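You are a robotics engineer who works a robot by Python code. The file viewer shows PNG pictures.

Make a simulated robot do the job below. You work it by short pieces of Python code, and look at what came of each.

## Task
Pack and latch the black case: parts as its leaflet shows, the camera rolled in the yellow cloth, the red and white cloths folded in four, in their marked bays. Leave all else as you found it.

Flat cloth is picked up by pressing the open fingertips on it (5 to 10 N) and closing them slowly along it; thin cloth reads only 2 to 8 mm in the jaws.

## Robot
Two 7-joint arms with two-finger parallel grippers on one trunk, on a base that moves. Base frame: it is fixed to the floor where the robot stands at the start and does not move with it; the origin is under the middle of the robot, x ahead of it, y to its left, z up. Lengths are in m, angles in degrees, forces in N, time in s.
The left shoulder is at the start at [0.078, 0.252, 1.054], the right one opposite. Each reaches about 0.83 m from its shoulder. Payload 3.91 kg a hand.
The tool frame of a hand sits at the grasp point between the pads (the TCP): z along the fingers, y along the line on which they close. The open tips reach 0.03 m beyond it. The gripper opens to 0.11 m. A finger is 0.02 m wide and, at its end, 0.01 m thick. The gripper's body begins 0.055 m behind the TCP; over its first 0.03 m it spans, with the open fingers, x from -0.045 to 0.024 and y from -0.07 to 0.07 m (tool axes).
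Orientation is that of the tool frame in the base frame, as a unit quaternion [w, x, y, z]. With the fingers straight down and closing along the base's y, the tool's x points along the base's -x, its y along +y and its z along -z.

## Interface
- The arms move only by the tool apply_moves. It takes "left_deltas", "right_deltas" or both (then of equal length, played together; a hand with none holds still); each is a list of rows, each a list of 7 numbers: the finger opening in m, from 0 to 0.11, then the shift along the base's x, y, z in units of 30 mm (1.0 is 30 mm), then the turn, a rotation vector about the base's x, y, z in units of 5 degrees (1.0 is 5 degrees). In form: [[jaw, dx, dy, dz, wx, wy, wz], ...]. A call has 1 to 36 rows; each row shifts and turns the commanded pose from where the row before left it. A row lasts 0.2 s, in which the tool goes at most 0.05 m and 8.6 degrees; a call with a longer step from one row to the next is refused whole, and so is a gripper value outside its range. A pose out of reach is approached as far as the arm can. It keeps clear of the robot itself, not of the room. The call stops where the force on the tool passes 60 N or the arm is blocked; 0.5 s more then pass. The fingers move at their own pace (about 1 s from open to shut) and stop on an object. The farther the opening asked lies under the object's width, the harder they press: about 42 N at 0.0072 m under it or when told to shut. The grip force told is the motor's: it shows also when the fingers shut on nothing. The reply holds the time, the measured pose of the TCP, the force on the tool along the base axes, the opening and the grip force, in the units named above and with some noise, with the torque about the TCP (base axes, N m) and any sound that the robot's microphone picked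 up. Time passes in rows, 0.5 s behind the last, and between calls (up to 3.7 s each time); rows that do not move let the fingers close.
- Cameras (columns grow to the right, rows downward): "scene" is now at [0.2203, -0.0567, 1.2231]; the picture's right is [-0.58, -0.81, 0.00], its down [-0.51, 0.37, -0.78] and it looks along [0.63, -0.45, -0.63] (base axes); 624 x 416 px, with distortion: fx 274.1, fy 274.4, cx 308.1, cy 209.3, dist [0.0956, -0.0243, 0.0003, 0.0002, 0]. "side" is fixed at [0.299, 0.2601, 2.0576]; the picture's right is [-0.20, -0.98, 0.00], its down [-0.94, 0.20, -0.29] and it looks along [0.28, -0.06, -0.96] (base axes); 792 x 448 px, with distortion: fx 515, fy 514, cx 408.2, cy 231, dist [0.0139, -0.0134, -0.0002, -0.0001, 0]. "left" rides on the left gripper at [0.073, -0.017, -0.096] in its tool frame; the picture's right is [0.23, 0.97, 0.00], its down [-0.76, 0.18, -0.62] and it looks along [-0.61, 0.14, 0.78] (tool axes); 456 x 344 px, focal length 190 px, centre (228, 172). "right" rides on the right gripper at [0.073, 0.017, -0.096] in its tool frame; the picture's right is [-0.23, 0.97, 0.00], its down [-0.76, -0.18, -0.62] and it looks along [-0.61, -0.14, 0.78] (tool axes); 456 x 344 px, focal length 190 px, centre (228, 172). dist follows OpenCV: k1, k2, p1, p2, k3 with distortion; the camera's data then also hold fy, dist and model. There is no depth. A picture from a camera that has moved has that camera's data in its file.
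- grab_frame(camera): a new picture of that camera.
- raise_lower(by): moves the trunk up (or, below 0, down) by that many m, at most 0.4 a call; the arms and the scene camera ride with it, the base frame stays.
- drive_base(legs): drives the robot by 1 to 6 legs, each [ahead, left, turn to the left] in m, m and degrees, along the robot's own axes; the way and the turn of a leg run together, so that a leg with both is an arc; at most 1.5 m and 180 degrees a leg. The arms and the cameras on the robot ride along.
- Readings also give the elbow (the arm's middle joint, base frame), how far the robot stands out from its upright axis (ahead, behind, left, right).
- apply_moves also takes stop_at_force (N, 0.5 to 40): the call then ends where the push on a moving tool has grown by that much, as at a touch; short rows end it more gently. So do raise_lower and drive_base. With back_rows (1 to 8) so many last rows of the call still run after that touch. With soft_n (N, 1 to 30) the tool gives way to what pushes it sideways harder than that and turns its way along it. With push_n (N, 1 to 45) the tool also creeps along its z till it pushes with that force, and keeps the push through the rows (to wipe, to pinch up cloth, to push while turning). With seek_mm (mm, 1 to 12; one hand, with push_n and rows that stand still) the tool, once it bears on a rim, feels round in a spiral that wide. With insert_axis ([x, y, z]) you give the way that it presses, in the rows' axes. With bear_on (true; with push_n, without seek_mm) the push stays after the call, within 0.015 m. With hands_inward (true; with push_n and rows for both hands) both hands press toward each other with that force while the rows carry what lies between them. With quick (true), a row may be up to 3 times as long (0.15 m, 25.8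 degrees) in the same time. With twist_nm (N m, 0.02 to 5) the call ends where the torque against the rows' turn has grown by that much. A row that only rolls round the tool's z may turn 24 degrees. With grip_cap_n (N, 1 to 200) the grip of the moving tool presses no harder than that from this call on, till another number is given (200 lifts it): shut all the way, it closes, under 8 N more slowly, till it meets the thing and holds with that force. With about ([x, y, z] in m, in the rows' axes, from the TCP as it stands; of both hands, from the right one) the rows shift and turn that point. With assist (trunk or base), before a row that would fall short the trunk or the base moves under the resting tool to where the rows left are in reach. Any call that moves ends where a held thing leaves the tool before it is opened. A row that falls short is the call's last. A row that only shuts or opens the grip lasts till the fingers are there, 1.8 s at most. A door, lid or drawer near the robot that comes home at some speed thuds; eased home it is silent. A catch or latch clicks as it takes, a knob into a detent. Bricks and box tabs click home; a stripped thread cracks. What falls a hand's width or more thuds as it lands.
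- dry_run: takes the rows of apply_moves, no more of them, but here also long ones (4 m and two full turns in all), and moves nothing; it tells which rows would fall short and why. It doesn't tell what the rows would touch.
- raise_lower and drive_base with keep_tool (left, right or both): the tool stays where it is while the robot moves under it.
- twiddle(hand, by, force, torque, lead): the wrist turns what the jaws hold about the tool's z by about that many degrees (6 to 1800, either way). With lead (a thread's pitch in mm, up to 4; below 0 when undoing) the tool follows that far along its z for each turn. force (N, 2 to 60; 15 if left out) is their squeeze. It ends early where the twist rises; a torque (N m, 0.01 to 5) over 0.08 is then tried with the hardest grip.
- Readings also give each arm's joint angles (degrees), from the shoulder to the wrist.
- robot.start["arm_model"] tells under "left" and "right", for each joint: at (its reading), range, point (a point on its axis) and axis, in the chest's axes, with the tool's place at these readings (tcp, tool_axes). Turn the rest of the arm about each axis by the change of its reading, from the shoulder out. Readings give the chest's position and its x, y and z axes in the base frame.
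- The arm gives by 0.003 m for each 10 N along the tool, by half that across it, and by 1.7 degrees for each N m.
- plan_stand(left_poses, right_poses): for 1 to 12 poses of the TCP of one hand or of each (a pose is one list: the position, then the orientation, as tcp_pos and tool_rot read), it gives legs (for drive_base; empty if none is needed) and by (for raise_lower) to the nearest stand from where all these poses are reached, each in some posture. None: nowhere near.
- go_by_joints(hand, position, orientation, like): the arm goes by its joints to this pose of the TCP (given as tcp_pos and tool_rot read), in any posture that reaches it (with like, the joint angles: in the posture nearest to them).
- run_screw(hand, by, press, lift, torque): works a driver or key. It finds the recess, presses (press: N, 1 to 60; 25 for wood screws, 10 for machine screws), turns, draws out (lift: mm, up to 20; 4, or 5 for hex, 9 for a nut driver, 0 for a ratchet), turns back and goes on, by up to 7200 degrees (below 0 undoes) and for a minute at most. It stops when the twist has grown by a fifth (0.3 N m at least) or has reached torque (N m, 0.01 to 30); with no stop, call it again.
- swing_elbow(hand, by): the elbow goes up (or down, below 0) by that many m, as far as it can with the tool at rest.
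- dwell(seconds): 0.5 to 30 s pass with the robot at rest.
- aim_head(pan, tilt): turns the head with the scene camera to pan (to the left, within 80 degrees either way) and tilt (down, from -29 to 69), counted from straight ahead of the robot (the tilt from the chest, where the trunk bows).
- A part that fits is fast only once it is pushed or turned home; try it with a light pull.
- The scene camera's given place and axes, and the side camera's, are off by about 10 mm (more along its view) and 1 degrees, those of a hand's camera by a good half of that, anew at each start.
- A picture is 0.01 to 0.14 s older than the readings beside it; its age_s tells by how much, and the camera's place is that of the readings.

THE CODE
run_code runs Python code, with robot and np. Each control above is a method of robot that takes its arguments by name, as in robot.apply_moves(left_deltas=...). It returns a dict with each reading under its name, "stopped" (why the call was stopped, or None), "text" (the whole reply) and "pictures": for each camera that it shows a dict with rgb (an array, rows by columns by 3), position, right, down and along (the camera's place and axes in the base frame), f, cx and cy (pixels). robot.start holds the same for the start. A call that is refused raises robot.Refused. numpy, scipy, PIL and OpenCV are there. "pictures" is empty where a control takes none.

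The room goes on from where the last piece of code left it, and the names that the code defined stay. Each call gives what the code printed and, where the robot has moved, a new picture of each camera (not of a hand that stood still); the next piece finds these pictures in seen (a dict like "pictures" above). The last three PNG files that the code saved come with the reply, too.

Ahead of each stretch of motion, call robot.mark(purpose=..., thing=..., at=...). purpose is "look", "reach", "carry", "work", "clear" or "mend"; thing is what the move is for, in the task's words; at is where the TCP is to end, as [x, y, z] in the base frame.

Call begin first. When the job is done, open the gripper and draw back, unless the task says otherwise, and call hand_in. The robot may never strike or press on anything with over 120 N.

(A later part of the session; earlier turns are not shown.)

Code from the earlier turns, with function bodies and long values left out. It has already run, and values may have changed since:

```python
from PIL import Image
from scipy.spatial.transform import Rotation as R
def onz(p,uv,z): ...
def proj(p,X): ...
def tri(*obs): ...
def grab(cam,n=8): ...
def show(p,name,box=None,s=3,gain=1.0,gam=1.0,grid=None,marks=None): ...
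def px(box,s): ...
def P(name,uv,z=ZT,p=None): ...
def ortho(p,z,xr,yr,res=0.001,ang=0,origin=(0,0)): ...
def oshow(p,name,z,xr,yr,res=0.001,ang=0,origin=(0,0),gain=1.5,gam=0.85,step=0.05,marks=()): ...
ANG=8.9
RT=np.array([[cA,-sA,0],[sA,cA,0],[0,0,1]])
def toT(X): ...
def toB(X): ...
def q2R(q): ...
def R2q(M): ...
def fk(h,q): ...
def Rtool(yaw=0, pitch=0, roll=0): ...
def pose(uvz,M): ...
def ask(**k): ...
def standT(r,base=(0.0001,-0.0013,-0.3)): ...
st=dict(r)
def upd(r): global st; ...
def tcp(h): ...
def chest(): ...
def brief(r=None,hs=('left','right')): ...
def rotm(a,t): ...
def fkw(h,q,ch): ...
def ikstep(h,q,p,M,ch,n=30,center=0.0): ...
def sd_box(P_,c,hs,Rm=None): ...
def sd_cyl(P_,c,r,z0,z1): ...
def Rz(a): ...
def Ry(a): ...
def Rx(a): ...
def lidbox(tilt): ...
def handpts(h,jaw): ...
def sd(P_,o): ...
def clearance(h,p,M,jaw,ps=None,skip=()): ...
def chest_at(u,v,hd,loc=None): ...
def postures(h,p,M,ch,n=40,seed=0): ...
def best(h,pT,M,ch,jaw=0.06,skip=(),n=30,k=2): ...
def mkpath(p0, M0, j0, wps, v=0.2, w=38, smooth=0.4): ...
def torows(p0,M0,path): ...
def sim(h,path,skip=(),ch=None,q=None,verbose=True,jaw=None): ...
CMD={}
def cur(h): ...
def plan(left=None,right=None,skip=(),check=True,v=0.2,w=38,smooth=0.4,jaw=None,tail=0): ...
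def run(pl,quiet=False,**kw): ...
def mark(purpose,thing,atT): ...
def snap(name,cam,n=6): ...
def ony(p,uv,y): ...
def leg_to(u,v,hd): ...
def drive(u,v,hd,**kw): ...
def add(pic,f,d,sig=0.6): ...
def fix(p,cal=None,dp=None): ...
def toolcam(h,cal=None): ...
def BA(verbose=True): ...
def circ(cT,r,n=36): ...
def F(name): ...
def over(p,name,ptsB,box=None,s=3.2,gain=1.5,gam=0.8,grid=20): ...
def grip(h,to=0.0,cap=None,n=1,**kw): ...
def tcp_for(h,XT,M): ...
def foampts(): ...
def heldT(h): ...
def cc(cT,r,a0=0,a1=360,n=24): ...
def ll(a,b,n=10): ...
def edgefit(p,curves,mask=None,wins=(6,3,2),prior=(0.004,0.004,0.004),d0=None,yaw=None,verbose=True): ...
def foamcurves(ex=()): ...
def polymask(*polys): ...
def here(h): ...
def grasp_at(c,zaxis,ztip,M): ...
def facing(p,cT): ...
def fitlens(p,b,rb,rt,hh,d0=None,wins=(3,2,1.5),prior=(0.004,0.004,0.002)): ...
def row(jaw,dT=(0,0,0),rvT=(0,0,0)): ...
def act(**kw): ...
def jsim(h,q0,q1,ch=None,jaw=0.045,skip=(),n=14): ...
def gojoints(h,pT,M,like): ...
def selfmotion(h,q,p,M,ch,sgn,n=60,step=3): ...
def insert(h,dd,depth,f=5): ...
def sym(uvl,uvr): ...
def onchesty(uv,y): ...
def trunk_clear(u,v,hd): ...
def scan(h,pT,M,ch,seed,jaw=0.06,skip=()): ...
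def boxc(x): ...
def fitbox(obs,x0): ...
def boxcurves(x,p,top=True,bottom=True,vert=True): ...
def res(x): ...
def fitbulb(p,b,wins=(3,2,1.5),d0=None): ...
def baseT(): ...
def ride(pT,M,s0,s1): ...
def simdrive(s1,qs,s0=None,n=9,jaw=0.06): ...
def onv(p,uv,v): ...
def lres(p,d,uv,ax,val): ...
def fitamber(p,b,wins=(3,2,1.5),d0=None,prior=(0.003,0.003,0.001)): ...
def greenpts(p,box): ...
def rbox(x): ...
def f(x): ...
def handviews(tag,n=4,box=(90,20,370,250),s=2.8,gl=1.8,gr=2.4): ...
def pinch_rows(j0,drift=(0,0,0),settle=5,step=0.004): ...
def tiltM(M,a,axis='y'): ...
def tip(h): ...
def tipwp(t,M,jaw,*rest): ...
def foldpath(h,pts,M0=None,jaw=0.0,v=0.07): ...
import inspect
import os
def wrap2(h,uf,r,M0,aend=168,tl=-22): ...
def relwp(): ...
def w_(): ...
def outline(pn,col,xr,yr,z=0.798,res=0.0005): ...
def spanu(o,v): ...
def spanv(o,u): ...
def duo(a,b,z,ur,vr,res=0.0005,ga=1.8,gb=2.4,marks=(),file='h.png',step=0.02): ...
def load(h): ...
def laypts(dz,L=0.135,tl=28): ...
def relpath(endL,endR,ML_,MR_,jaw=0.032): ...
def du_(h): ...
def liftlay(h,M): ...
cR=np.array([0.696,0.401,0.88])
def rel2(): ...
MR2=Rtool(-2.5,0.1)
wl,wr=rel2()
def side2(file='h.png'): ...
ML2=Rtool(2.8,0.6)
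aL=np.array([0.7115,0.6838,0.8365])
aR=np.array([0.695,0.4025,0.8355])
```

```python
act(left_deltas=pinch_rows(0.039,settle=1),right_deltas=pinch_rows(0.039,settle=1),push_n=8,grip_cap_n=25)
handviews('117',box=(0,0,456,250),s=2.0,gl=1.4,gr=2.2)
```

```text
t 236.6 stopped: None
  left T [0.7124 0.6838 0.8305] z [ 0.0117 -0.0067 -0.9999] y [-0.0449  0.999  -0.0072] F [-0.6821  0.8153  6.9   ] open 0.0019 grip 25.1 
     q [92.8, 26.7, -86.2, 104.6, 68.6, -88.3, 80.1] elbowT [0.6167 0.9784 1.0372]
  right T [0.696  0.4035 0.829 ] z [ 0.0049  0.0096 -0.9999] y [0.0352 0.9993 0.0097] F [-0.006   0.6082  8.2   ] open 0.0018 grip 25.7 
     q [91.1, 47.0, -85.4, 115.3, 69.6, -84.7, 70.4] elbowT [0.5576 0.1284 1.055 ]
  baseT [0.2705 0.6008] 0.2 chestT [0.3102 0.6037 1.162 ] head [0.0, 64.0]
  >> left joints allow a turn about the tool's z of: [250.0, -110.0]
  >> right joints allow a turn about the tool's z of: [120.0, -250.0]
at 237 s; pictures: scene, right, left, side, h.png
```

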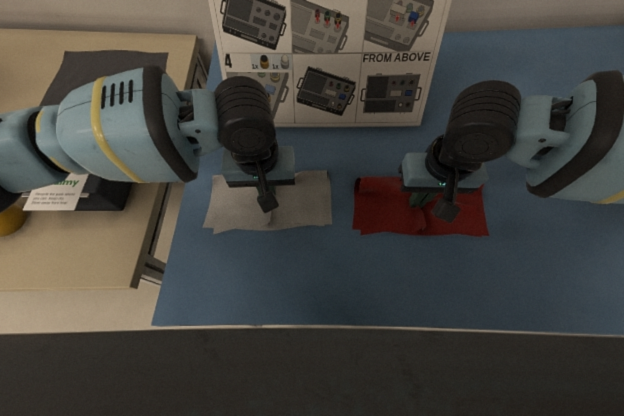

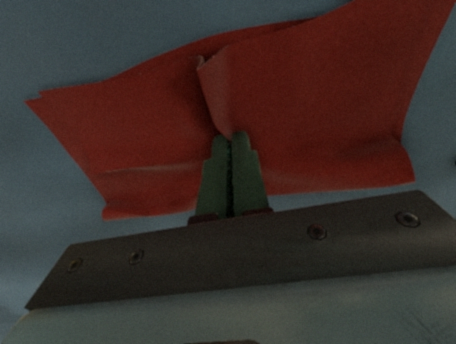

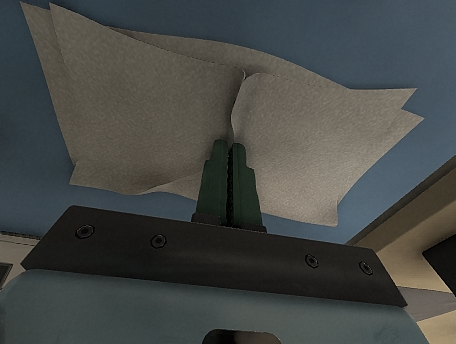

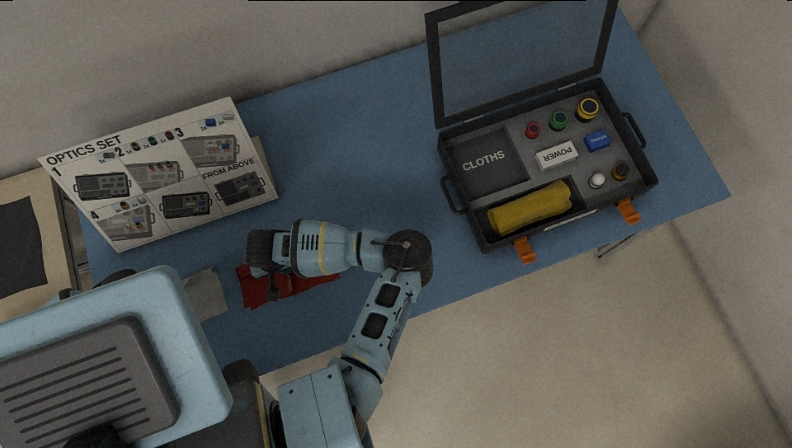

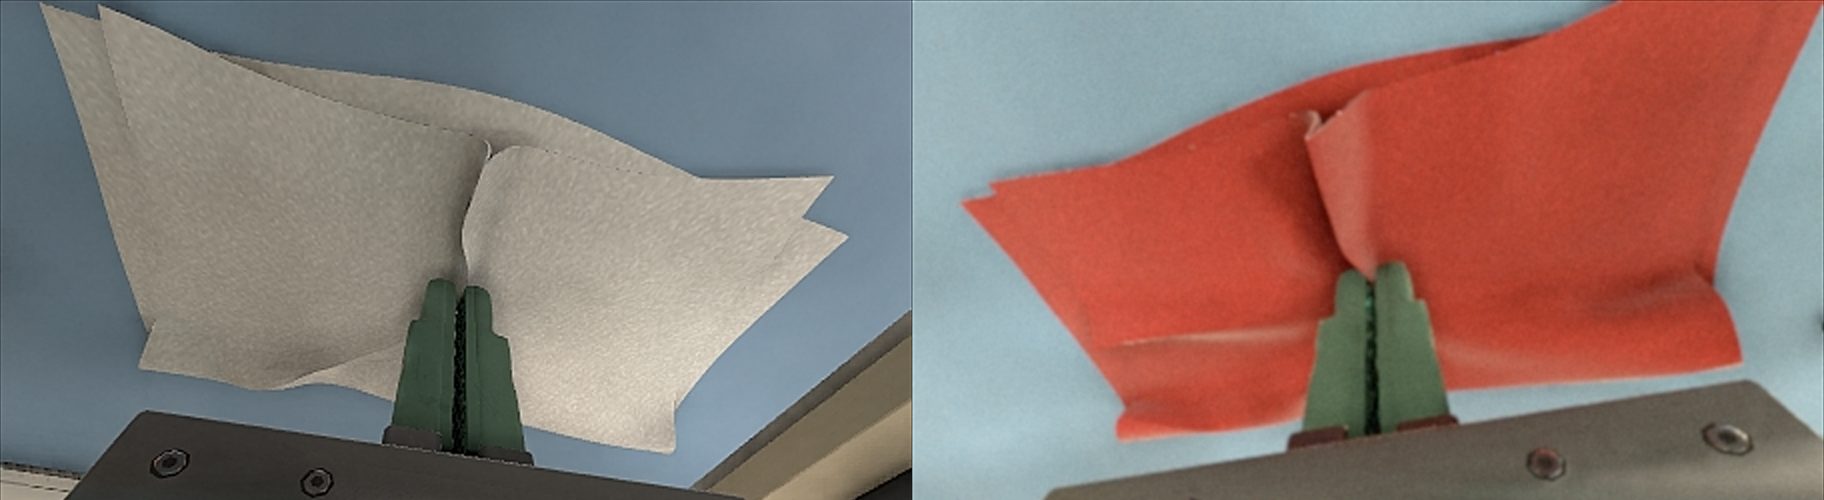

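```python
oshow(F('l117'),'t1.png',0.799,(0.60,0.82),(0.53,0.85),0.0004,ANG,step=0.02,gain=1.4,marks=[here('left')[:2]])
oshow(F('r117'),'t2.png',0.799,(0.60,0.82),(0.24,0.56),0.0004,ANG,step=0.02,gain=2.4,marks=[here('right')[:2]])
side2()
l=snap('l117b','left',10);r_=snap('r117b','right',16)
show(l,'a.png',(100,10,400,130),5,gain=1.5,gam=0.9);show(r_,'b.png',(60,0,360,120),5,gain=2.6,gam=0.9)
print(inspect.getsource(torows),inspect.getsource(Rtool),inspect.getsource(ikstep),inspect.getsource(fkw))
```

```text
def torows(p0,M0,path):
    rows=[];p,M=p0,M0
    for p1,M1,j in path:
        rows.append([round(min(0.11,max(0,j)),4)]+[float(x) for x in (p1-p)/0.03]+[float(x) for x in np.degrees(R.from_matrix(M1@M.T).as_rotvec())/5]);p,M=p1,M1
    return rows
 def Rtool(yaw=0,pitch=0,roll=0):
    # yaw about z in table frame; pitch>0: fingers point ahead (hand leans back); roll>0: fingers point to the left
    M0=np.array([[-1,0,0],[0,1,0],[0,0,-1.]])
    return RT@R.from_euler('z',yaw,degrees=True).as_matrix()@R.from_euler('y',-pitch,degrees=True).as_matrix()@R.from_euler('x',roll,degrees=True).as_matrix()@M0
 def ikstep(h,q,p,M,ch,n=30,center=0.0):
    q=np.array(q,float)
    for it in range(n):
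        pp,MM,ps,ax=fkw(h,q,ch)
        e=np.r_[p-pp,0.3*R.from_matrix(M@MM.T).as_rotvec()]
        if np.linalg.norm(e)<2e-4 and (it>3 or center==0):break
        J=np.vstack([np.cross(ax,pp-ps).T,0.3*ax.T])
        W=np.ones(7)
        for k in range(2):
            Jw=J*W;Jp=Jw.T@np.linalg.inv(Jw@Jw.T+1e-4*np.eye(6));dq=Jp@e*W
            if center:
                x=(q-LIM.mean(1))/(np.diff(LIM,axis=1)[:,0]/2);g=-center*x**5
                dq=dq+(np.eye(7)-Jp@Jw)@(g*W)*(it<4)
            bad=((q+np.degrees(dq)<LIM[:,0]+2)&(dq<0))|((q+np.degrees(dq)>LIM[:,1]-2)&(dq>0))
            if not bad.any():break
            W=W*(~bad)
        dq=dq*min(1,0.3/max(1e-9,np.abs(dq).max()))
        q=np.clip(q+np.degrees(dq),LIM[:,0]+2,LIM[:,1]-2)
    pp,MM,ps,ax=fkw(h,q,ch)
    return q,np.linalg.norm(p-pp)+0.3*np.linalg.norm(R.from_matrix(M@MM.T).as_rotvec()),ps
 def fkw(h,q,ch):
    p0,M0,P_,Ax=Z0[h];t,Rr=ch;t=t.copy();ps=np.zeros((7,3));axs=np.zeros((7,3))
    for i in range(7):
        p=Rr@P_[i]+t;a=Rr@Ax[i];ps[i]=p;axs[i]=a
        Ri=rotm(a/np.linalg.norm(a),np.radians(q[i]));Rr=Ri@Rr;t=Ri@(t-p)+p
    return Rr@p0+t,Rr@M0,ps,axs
at 237 s; pictures: h.png, a.png, b.png
```

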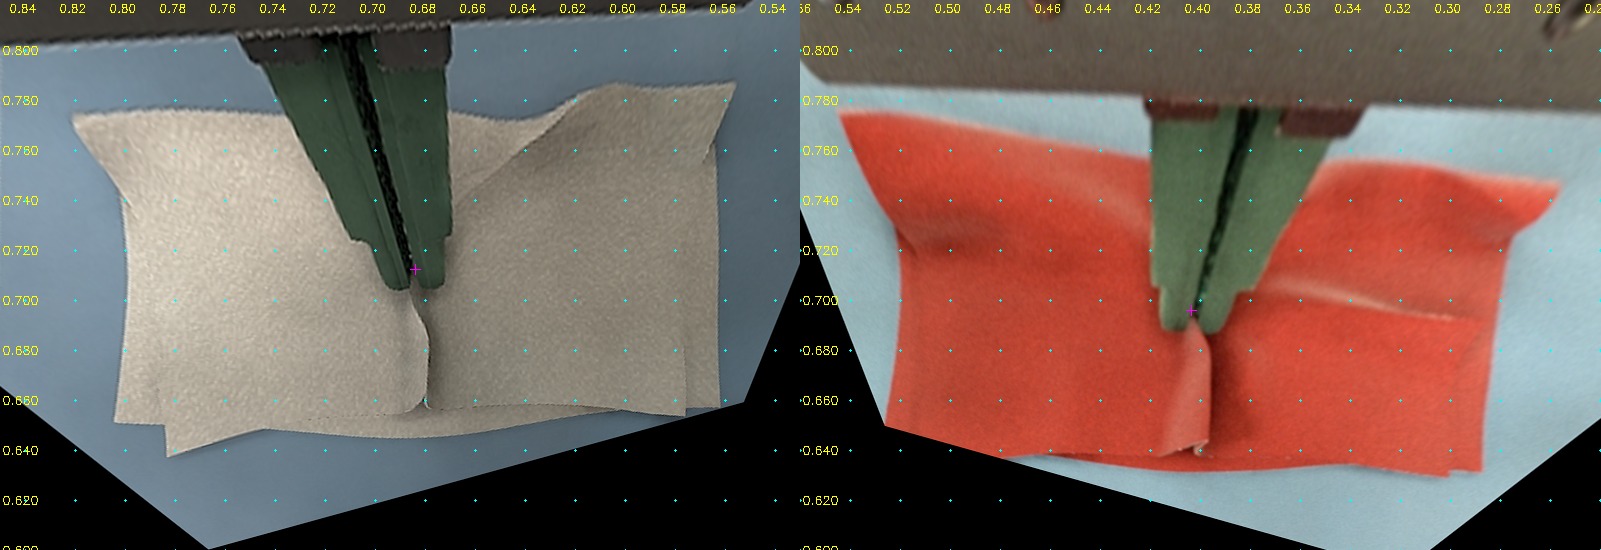

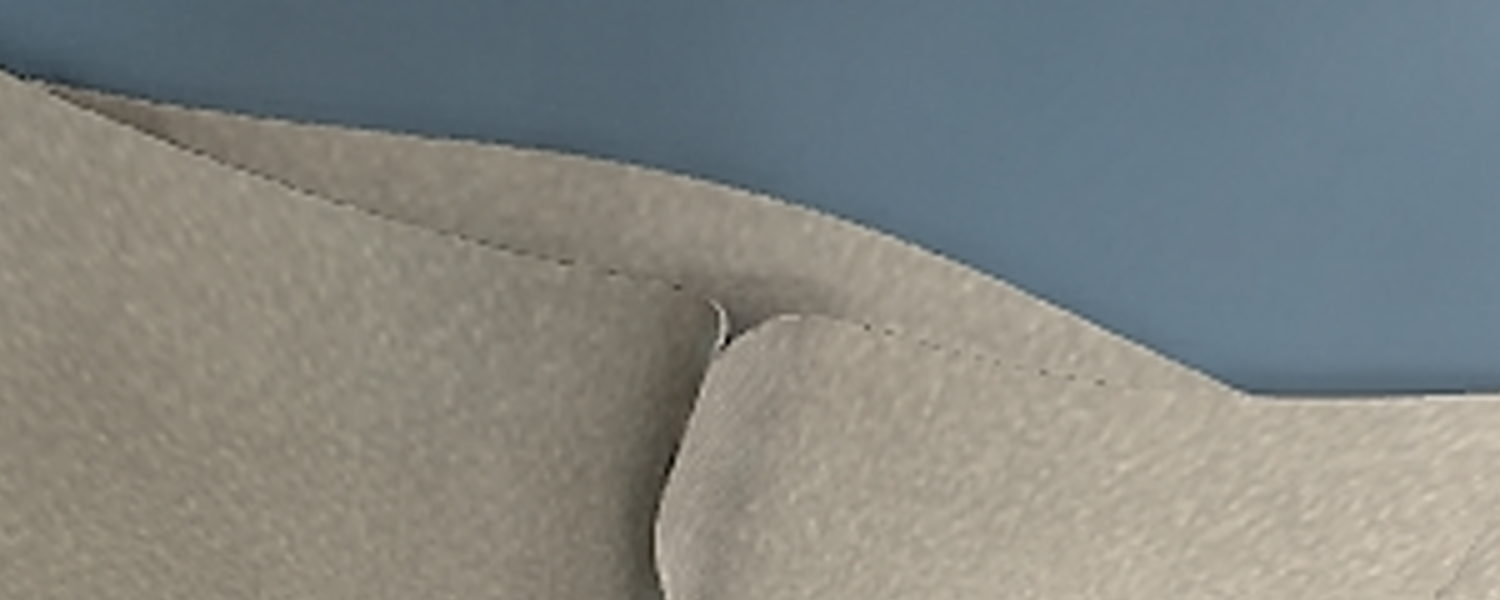

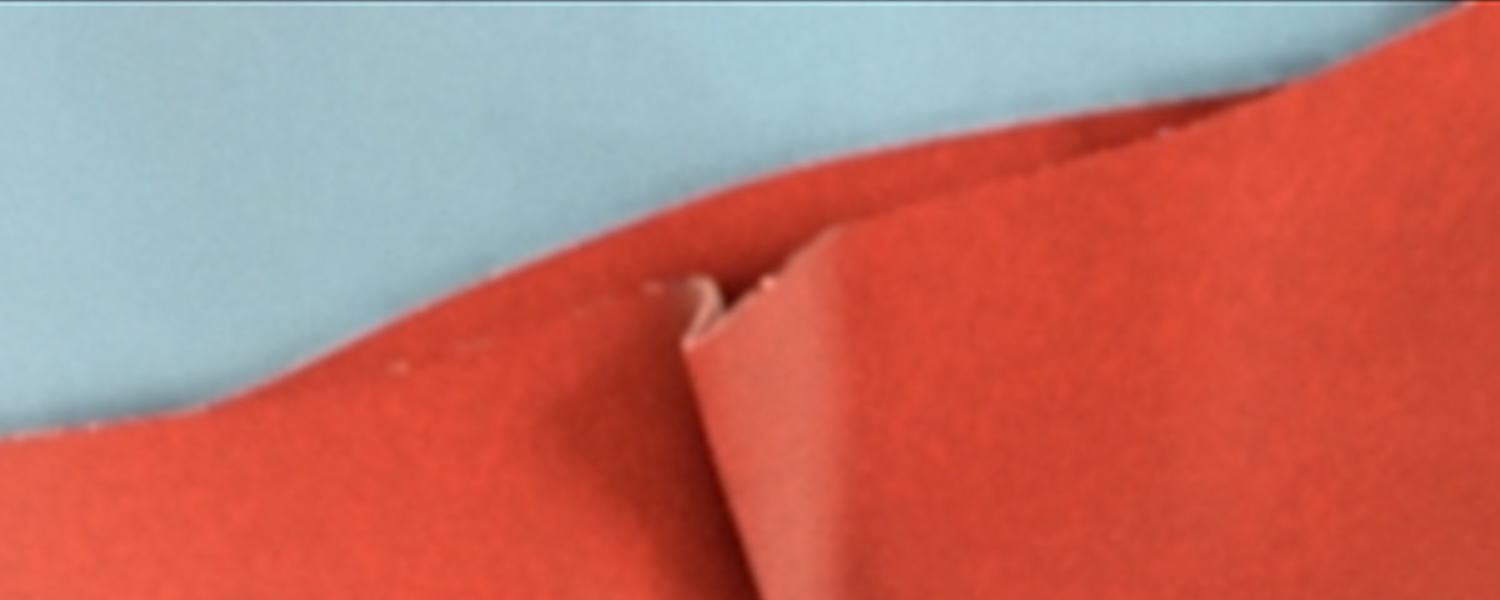

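```python
def segd(a0,a1,b0,b1,n=21):
    t=np.linspace(0,1,n)[:,None];A=a0+(a1-a0)*t;B=b0+(b1-b0)*t;d=np.linalg.norm(A[:,None]-B[None],axis=2);i,j=np.unravel_index(d.argmin(),d.shape);return d.min(),i/(n-1),j/(n-1)
for h in('left','right'):
    p,M,ps,ax=fkw(h,st[h+'_joint angles'],chest());print(h,np.round(ps@RT,3).tolist(),np.round(toT(p),3))
def test2(stand,pl_,Ml,pr_,Mr):
    ch=chest_at(*stand);out={}
    for h,p,M,q0 in(('left',pl_,Ml,[98,28,-85,108,74,-92,0]),('right',pr_,Mr,[98,28,-85,108,74,-92,0])):
        q,e,ps=ikstep(h,q0,toB(p),M,ch,80,center=0.03);out[h]=ps
        print('  ',h,q.round(0),'e %.4f'%e,'elbow',toT(ps[3]).round(3),'wrist',toT(ps[5]).round(3))
    L,Rr=out['left'],out['right']
    print('   Lfore-Rwrist',np.round(segd(L[3],L[5],Rr[5],Rr[5]),3),' Rfore-Lwrist',np.round(segd(Rr[3],Rr[5],L[5],L[5]),3))
for stand in[(0.27,0.60,0),(0.27,0.45,0),(0.30,0.40,0)]:
    print(stand,'left far');test2(stand,[0.75,0.40,0.83],Rtool(-179,0),[0.632,0.40,0.83],Rtool(0,0))
    print(stand,'right far');test2(stand,[0.632,0.40,0.83],Rtool(0,0),[0.75,0.40,0.83],Rtool(179,0))
```

```text
left [[0.328, 0.786, 1.153], [0.328, 0.856, 1.153], [0.411, 0.901, 1.12], [0.617, 0.979, 1.037], [0.665, 0.889, 1.025], [0.711, 0.685, 1.021], [0.711, 0.685, 0.966]] [0.713 0.684 0.831]
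right [[0.328, 0.422, 1.154], [0.328, 0.352, 1.154], [0.391, 0.279, 1.126], [0.557, 0.129, 1.055], [0.619, 0.209, 1.036], [0.695, 0.402, 1.018], [0.695, 0.403, 0.963]] [0.696 0.404 0.828]
(0.27, 0.6, 0) left far
   left [ 103.   -8. -101.   60.   84.  -79.  -91.] e 0.2175 elbow [0.649 0.778 1.082] wrist [0.781 0.51  1.005]
   right [ 83.  51. -81. 128.  64. -90.  75.] e 0.0000 elbow [0.529 0.109 1.035] wrist [0.632 0.4   1.02 ]
   Lfore-Rwrist [0.186 1.    0.   ]  Rfore-Lwrist [0.186 1.    0.   ]
(0.27, 0.6, 0) right far
   left [ 86. -21. -85.  69.  59. -94.  88.] e 0.0000 elbow [0.596 0.706 1.012] wrist [0.632 0.4   1.02 ]
   right [ 101.   42.  -95.  104.   76.  -79. -116.] e 0.0000 elbow [0.586 0.147 1.087] wrist [0.75 0.4  1.02]
   Lfore-Rwrist [0.118 1.    0.   ]  Rfore-Lwrist [0.1 0.8 0. ]
(0.27, 0.45, 0) left far
   left [ 101.    3.  -95.   78.   77.  -82. -102.] e 0.0000 elbow [0.655 0.689 1.07 ] wrist [0.75 0.4  1.02]
   right [ 84.  23. -83. 117.  62. -98.  89.] e 0.0001 elbow [0.603 0.094 0.994] wrist [0.632 0.4   1.02 ]
   Lfore-Rwrist [0.112 0.9   0.   ]  Rfore-Lwrist [0.118 1.    0.   ]
(0.27, 0.45, 0) right far
   left [ 84.   6. -84. 103.  61. -99.  93.] e 0.0000 elbow [0.621 0.707 0.988] wrist [0.632 0.4   1.02 ]
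   right [ 101.   20.  -95.   93.   76.  -81. -104.] e 0.0000 elbow [0.643 0.116 1.074] wrist [0.75 0.4  1.02]
   Lfore-Rwrist [0.118 1.    0.   ]  Rfore-Lwrist [0.111 0.85  0.   ]
(0.3, 0.4, 0) left far
   left [101.  13. -96.  93.  75. -82. -96.] e 0.0000 elbow [0.683 0.697 1.07 ] wrist [0.75 0.4  1.02]
   right [  83.   15.  -84.  115.   60. -100.   96.] e 0.0000 elbow [0.639 0.094 0.98 ] wrist [0.632 0.4   1.02 ]
   Lfore-Rwrist [0.115 0.9   0.   ]  Rfore-Lwrist [0.118 1.    0.   ]
(0.3, 0.4, 0) right far
   left [  82.   14.  -84.  115.   60. -100.   97.] e 0.0000 elbow [0.642 0.706 0.98 ] wrist [0.632 0.4   1.02 ]
   right [101.  13. -96.  94.  75. -82. -97.] e 0.0000 elbow [0.68  0.104 1.071] wrist [0.75 0.4  1.02]
   Lfore-Rwrist [0.118 1.    0.   ]  Rfore-Lwrist [0.115 0.9   0.   ]
at 237 s; pictures: none, as the robot has not moved
```

```python
def dry(wl,wr,rowsmax=36):
    out={}
    for h,w in(('left',wl),('right',wr)):
        p0,M0=cur(h);out[h+'_deltas']=torows(p0,M0,[(toB(p),M,j) for p,M,j in w])
    return robot.dry_run(**out)['text']
for sp_ in(0.12,0.11,0.10,0.09):
    c=0.706
    wl=[([0.712,0.684,0.88],ML2,0.036),([c-sp_/2,0.684,0.88],ML2,0.036),([c-sp_/2,0.684,0.88],ML2,0.036),([c-sp_/2,0.684,0.88],ML2,0.036),([c-sp_/2,0.684,0.83],ML2,0.036),([c-sp_/2,0.684,1.05],ML2,0.0)]
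    wr=[([0.696,0.40,0.88],MR2,0.036),([0.766,0.45,0.88],Rtool(90,0),0.036),([c+sp_/2,0.5,0.88],Rtool(179,0),0.036),([c+sp_/2,0.684,0.88],Rtool(182,0),0.036),([c+sp_/2,0.684,0.83],Rtool(182,0),0.036),([c+sp_/2,0.684,1.05],Rtool(182,0),0.0)]
    for a in(30,60,90):
        d=np.array([np.cos(np.radians(-a)),np.sin(np.radians(-a)),0])*sp_/2;cc=np.array([c,0.684,1.05])
        wl.append((cc-d,Rtool(2-a,0),0.0));wr.append((cc+d,Rtool(182-a,0),0.0))
    print(sp_,dry(wl,wr))
```

```text
0.12 every row is in reach
0.11 every row is in reach
0.1 every row is in reach
0.09 every row is in reach
at 237 s; pictures: scene, side
```

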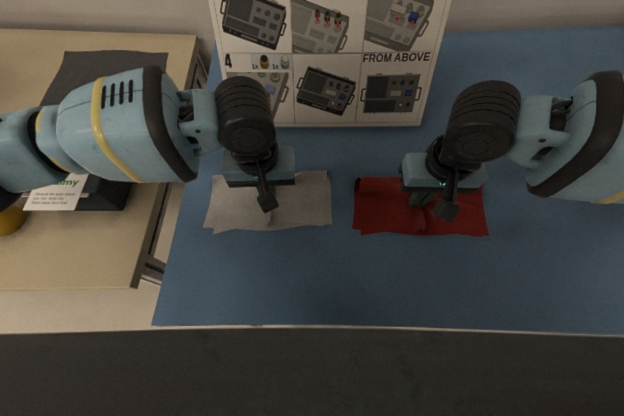

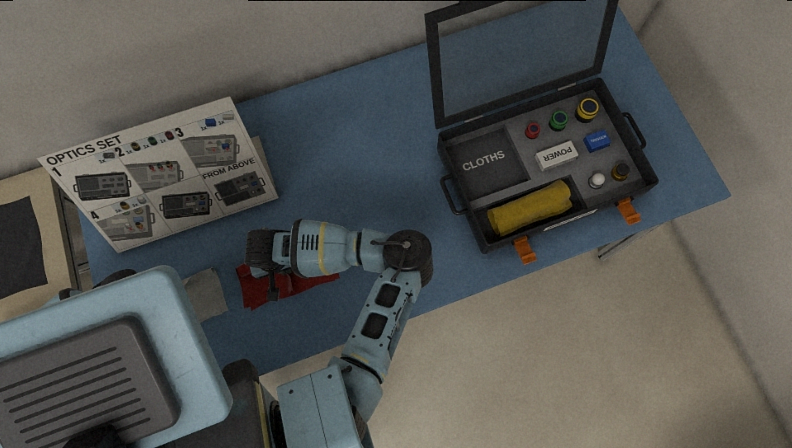

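```python
print(dry([([0.69,0.684,0.9],ML2,0.036)]*3,[([0.766,0.45,0.9],Rtool(90,0),0.036),([0.72,0.5,0.9],Rtool(179,0),0.036),([0.72,0.684,0.9],Rtool(182,0),0.036)]))
mark('mend','red and white cloths',here('left')+[0.005,0,0])
js=[0.012,0.016,0.02,0.024,0.028,0.032,0.036,0.040]
act(left_deltas=[row(j,(0.005/8,0,0)) for j in js]+[row(0.04)],right_deltas=[row(j,(0.010/8,0,0)) for j in js]+[row(0.04)])
l=snap('l118','left',8);r_=snap('r118','right',12)
oshow(F('l118'),'t1.png',0.799,(0.60,0.82),(0.53,0.85),0.0004,ANG,step=0.02,gain=1.4,marks=[here('left')[:2]])
oshow(F('r118'),'t2.png',0.799,(0.60,0.82),(0.24,0.56),0.0004,ANG,step=0.02,gain=2.4,marks=[here('right')[:2]])
side2()
```

```text
right hand would fall short: row 3 (row 3: the arm would meet the other arm; short by 0.068 m and 1.0 degrees; the last pose is in reach with the trunk moved by -0.15 m; with assist the robot looks for a place from which the rows are in reach)
t 238.9 stopped: None
  left T [0.7147 0.6825 0.8304] z [ 0.0119 -0.0027 -0.9999] y [-0.041   0.9992 -0.0032] F [-3.7388  0.6867  8.1   ] open 0.0398 grip 0.1 
     q [92.8, 26.3, -86.2, 103.9, 68.6, -88.5, 79.4] elbowT [0.6183 0.9761 1.037 ]
  right T [0.704  0.4023 0.8287] z [ 0.0008  0.008  -1.    ] y [0.0392 0.9992 0.008 ] F [-3.6375 -1.2523  8.4   ] open 0.0395 grip 0.0 
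     q [91.3, 46.4, -85.0, 113.2, 70.3, -84.8, 69.2] elbowT [0.56   0.1309 1.054 ]
  baseT [0.2705 0.6009] 0.2 chestT [0.3096 0.6036 1.1621] head [0.0, 64.0]
  >> left joints allow a turn about the tool's z of: [250.0, -110.0]
  >> right joints allow a turn about the tool's z of: [120.0, -240.0]
at 239 s; pictures: scene, right, left, side, h.png
```

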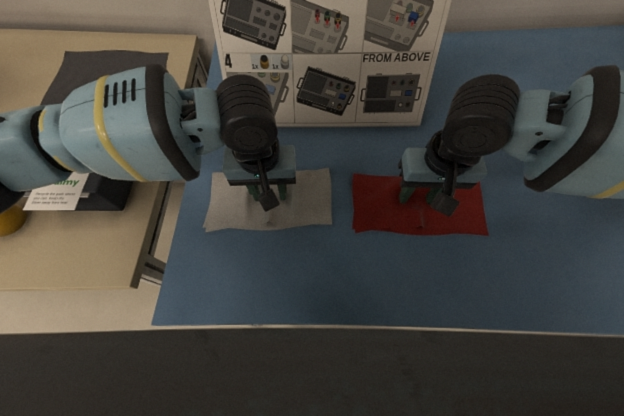

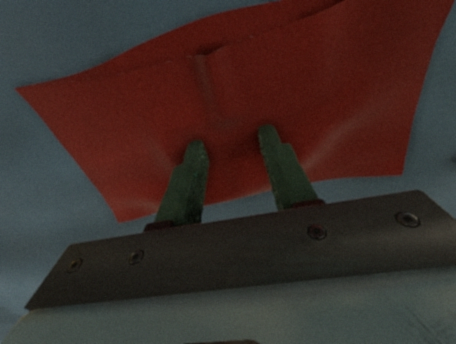

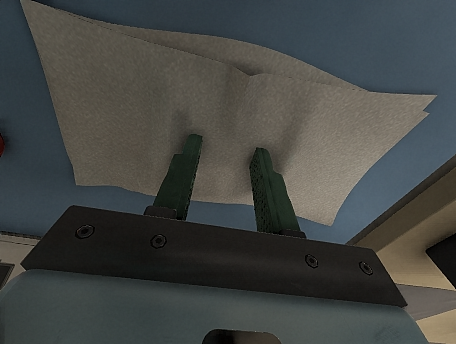

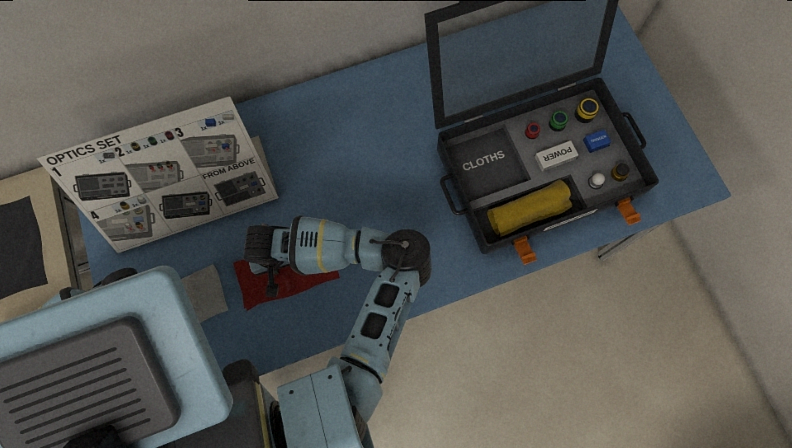

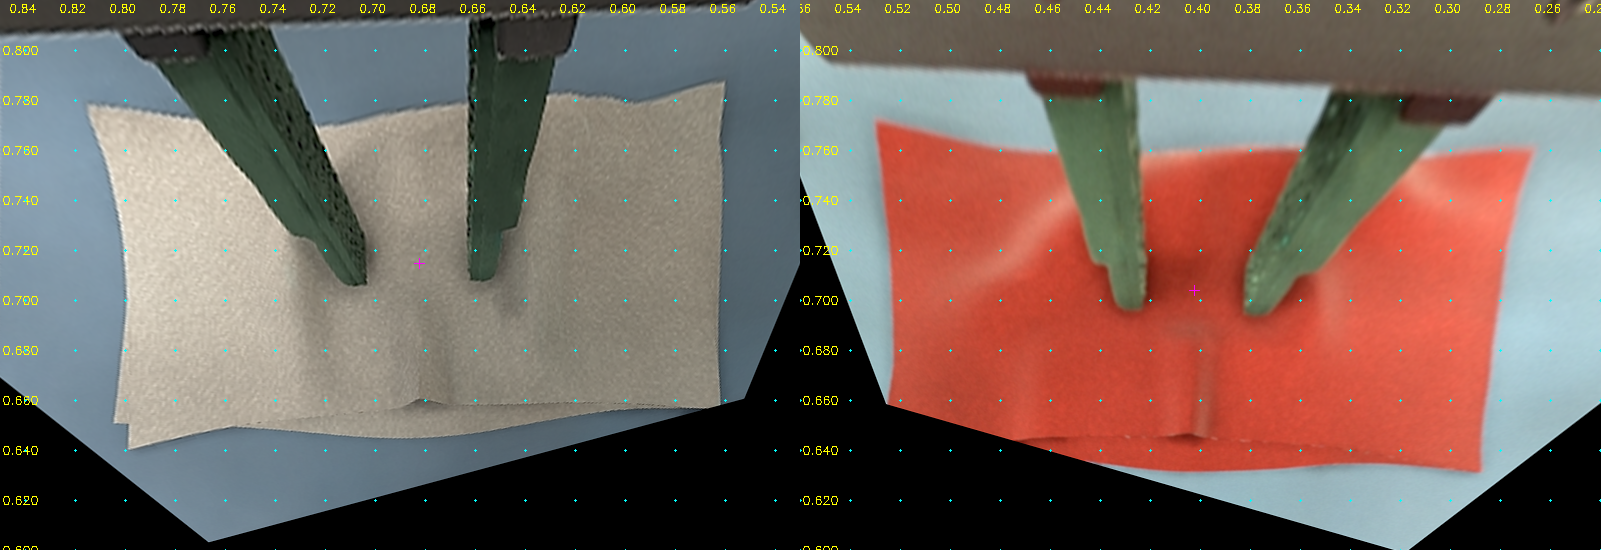

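```python
def Rlev(yaw,zu,zv):
    M=Rtool(yaw,0);z=toT(M[:,2]);zt=np.array([zu,zv,-1]);zt=zt/np.linalg.norm(zt)
    return R.from_rotvec(toB(np.cross(z,zt))).as_matrix()@M
MN=Rlev(3.2,0.004,-0.005);MF=Rlev(182.8,-0.014,-0.004)
nW=np.array([0.646,0.6835,0.85]);fW=np.array([0.762,0.690,0.865])
l0,r0=here('left'),here('right')
wl=[(l0+[0,0,0.035],ML2,0.036,0.06),(nW,MN,0.034,0.06)]
wr=[(r0+[0,0,0.04],MR2,0.038,0.06),(np.array([0.74,0.46,0.885]),Rtool(70,0),0.036),(np.array([0.765,0.55,0.885]),Rtool(140,0),0.034),(fW,MF,0.034)]
pl=plan(left=wl,right=wr,skip=('table',))
def handhand(pl):
    m=9
    for (p,M,j),(p2,M2,j2) in zip(pl[1]['left'],pl[1]['right']):
        A=handpts('left',j);B=handpts('right',j2);PA=p+A[:,:3]@M.T;PB=p2+B[:,:3]@M2.T
        m=min(m,(np.linalg.norm(PA[:,None]-PB[None],axis=2)-A[:,3][:,None]-B[:,3][None]).min())
    return round(m,4)
print(handhand(pl))
```

```text
left rows 30 ikerr 0.0000 margin 24 q [ 99.  29. -94. 119.  72. -86.  94.] elbow [0.62 0.99 1.07] 
   clear [(0.058, 'tab2', 'fore', 0), (0.075, 'tab2', 'upper', 6), (0.152, 'leaf', 'hand', 0), (0.16, 'leaf', 'finger', 2), (0.449, 'wallB', 'fore', 1)]
right rows 30 ikerr 0.0000 margin 19 q [ 106.   -4.  -95.   69.   84.  -83. -109.] elbow [0.65 0.41 1.1 ] 
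   clear [(0.104, 'leaf', 'hand', 29), (0.112, 'leaf', 'finger', 21), (0.138, 'tab2', 'hand', 29), (0.204, 'wF', 'upper', 0), (0.204, 'wL', 'upper', 0)]
dry: every row is in reach
0.0098
at 239 s; pictures: scene, side
```

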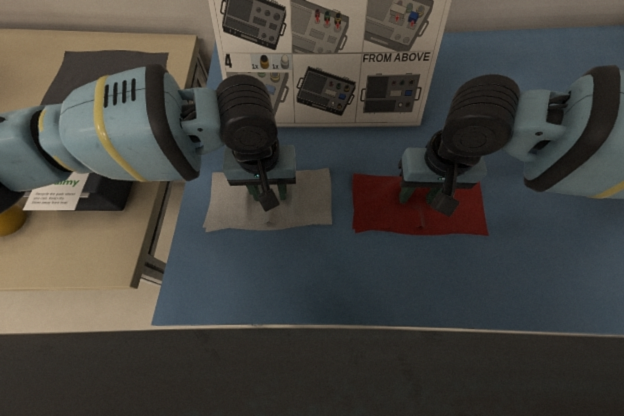

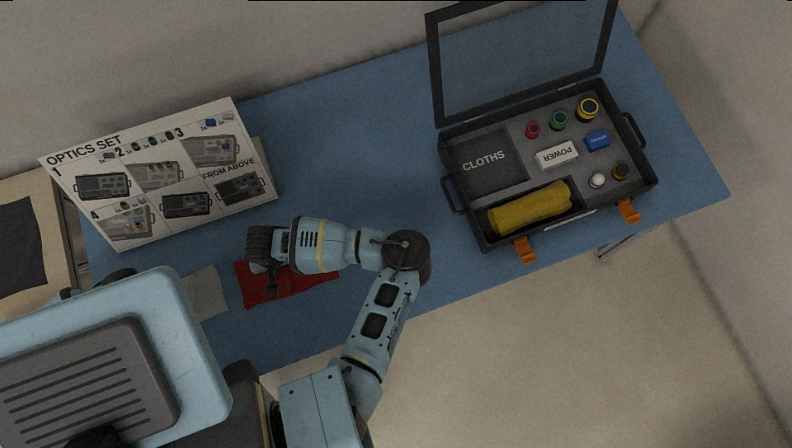

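```python
mark('mend','white cloth',fW)
run(pl)
l=snap('l119','left',8);r_=snap('r119','right',12)
oshow(F('l119'),'t1.png',0.799,(0.60,0.82),(0.53,0.85),0.0004,ANG,step=0.02,gain=1.4,marks=[here('left')[:2]])
oshow(F('r119'),'t2.png',0.799,(0.60,0.82),(0.53,0.85),0.0004,ANG,step=0.02,gain=2.0,marks=[here('right')[:2]])
side2()
```

```text
t 245.4 stopped: None
  left T [0.6484 0.6844 0.8466] z [ 0.0058 -0.0043 -1.    ] y [-0.0551  0.9985 -0.0046] F [-0.2654  0.244  -0.2   ] open 0.0339 grip 0.0 
     q [91.9, 29.2, -86.6, 118.5, 68.0, -92.2, 91.4] elbowT [0.6098 0.9916 1.0342]
  right T [0.7637 0.689  0.8614] z [-0.0182 -0.003  -0.9998] y [ 0.045  -0.999   0.0022] F [ 0.1666 -0.2285  0.    ] open 0.0338 grip 0.1 
     q [103.8, -4.1, -92.5, 68.6, 80.9, -84.8, -109.1] elbowT [0.6525 0.4048 1.0868]
  baseT [0.2705 0.6008] 0.2 chestT [0.3111 0.6033 1.1618] head [0.0, 64.0]
  >> left joints allow a turn about the tool's z of: [270.0, -90.0]
  >> right joints allow a turn about the tool's z of: [140.0, -60.0]
at 245 s; pictures: scene, right, left, side, h.png
```

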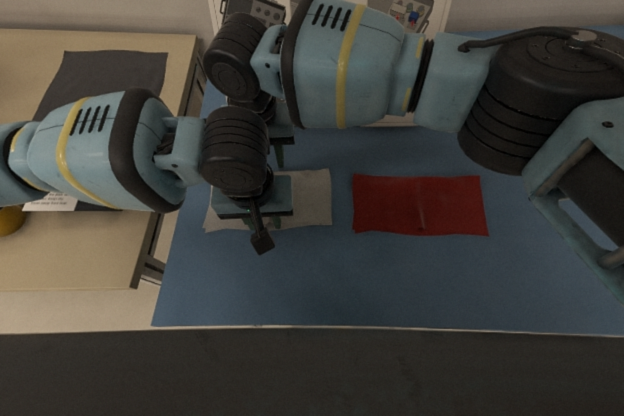

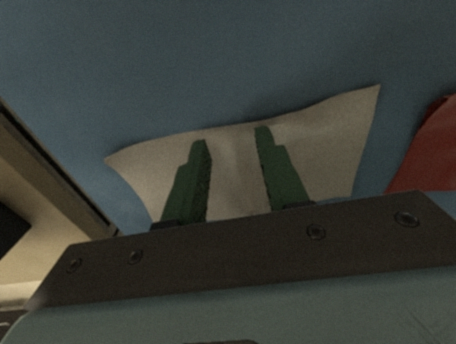

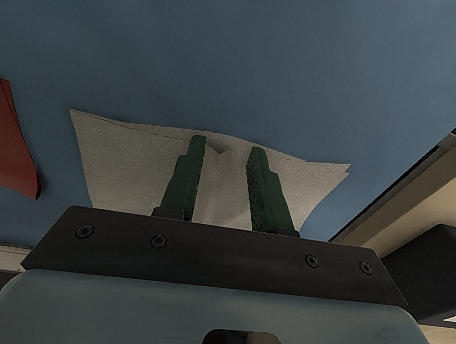

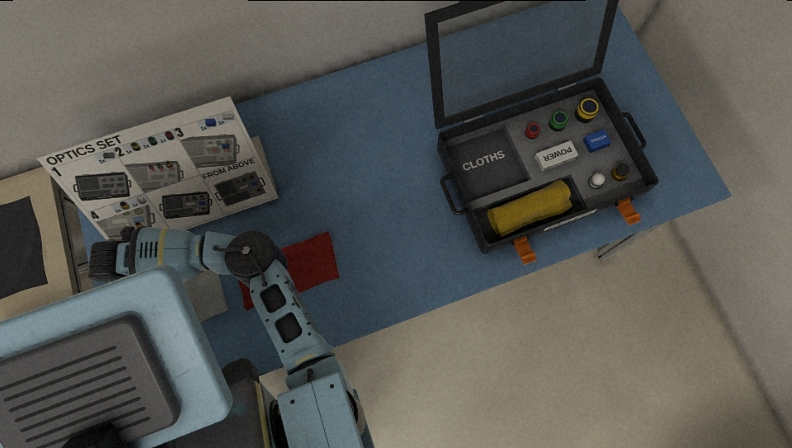

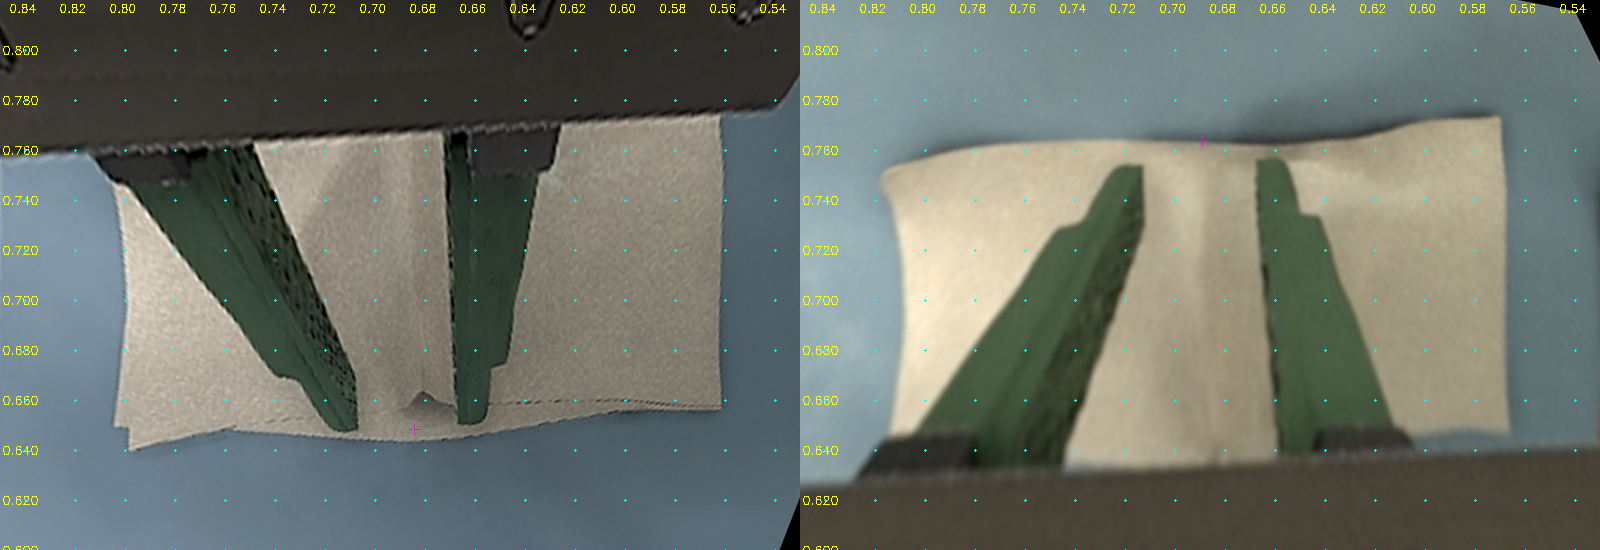

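```python
nW=np.array([0.6452,0.6835,0.8345]);fW=np.array([0.757,0.6875,0.8355])
mark('reach','white cloth',nW)
CMD.clear()
run(plan(left=[(nW,MN,0.034,0.05)],right=[(fW,MF,0.034,0.06)],check=False),quiet=True)
act(left_deltas=[row(0.034)]*4,right_deltas=[row(0.034)]*4,push_n=8)
load('left');load('right')
handviews('120',box=(120,70,340,210),s=4,gl=1.5,gr=2.0)
```

```text
t 248.0 stopped: None
  left T [0.6452 0.6838 0.8307] z [ 0.0098 -0.0045 -0.9999] y [-0.0551  0.9985 -0.005 ] F [-1.3856  2.1401 10.    ] open 0.0339 grip 0.2 
     q [90.3, 29.1, -87.7, 118.0, 65.7, -91.1, 91.4] elbowT [0.6066 0.9912 1.025 ]
  right T [0.7563 0.6881 0.8285] z [-0.0081 -0.0016 -1.    ] y [ 0.0529 -0.9986  0.0012] F [-0.1143 -0.0833  0.4   ] open 0.0338 grip 0.0 
     q [101.5, -4.1, -95.6, 68.8, 79.3, -81.2, -108.7] elbowT [0.6495 0.4043 1.072 ]
  baseT [0.2705 0.6009] 0.2 chestT [0.3107 0.6035 1.1617] head [0.0, 64.0]
  >> left joints allow a turn about the tool's z of: [270.0, -90.0]
  >> right joints allow a turn about the tool's z of: [290.0, -60.0]
left F [-1.39  2.14 10.  ] contact at du 0.0130 dv -0.0017
right F [-0.11 -0.08  0.4 ] contact at du 0.0124 dv 0.0309
at 248 s; pictures: scene, right, left, side, h.png
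```

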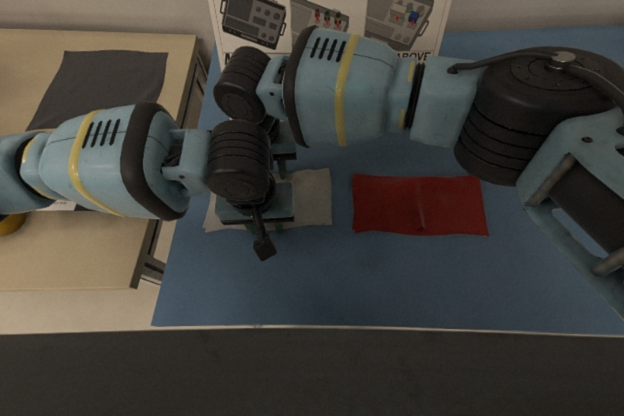

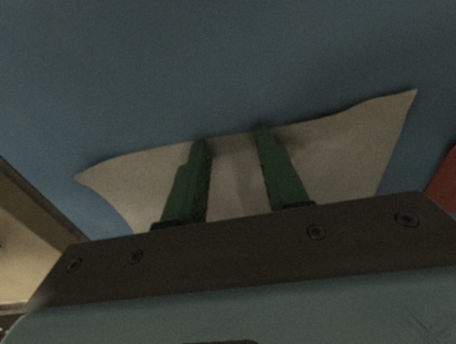

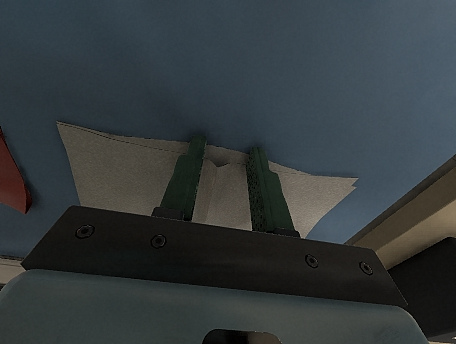

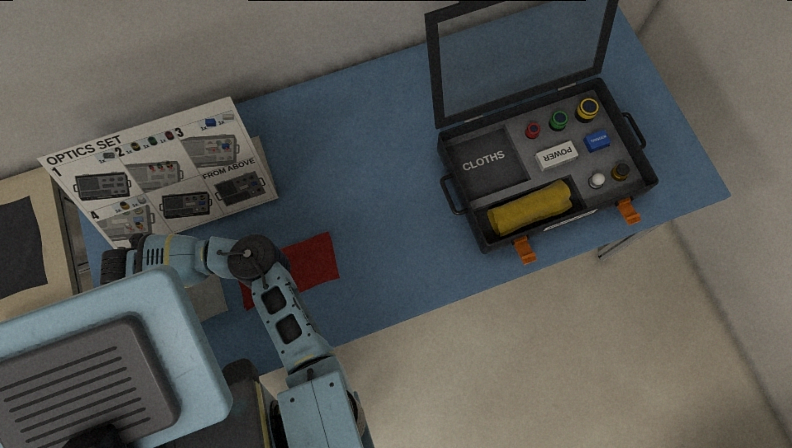

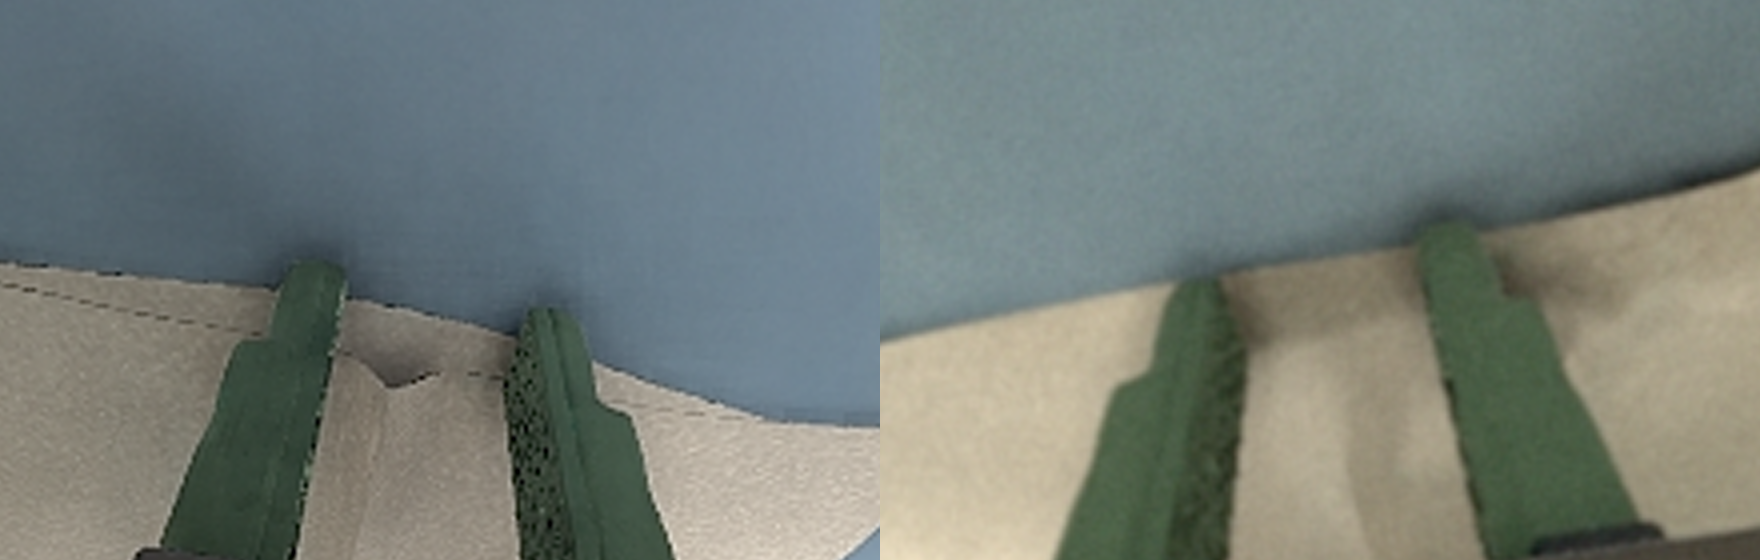

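```python
mark('work','white cloth',here('left'))
act(left_deltas=[row(0.034)]*3,right_deltas=[row(0.034)]*3,push_n=8)
load('left');load('right')
ok=all(abs(du_(h)[0][1])<0.012 and du_(h)[1][2]>4 for h in('left','right'))
if ok:
    act(left_deltas=pinch_rows(0.034,settle=1),right_deltas=pinch_rows(0.034,settle=1),push_n=8,grip_cap_n=25)
handviews('121',box=(20,50,440,230),s=2.2,gl=1.5,gr=2.0)
```

```text
t 248.8 stopped: None
  left T [0.645  0.6837 0.8307] z [ 0.0098 -0.0045 -0.9999] y [-0.0571  0.9984 -0.005 ] F [-0.5119  1.9021  7.6   ] open 0.0339 grip 0.1 
     q [90.3, 29.1, -87.7, 117.9, 65.7, -91.1, 91.4] elbowT [0.6066 0.9912 1.025 ]
  right T [0.7565 0.6879 0.8275] z [-0.0079  0.0024 -1.    ] y [ 0.0529 -0.9986 -0.0028] F [-0.3773 -1.7629  8.7   ] open 0.0334 grip 0.1 
     q [101.4, -4.0, -95.5, 68.8, 79.2, -81.0, -108.7] elbowT [0.6495 0.4043 1.072 ]
  baseT [0.2705 0.6008] 0.2 chestT [0.3104 0.6032 1.1618] head [0.0, 64.0]
  >> left joints allow a turn about the tool's z of: [270.0, -90.0]
  >> right joints allow a turn about the tool's z of: [290.0, -60.0]
left F [-0.51  1.9   7.6 ] contact at du 0.0160 dv -0.0030
right F [-0.38 -1.76  8.7 ] contact at du -0.0092 dv 0.0205
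at 249 s; pictures: scene, side, h.png
```

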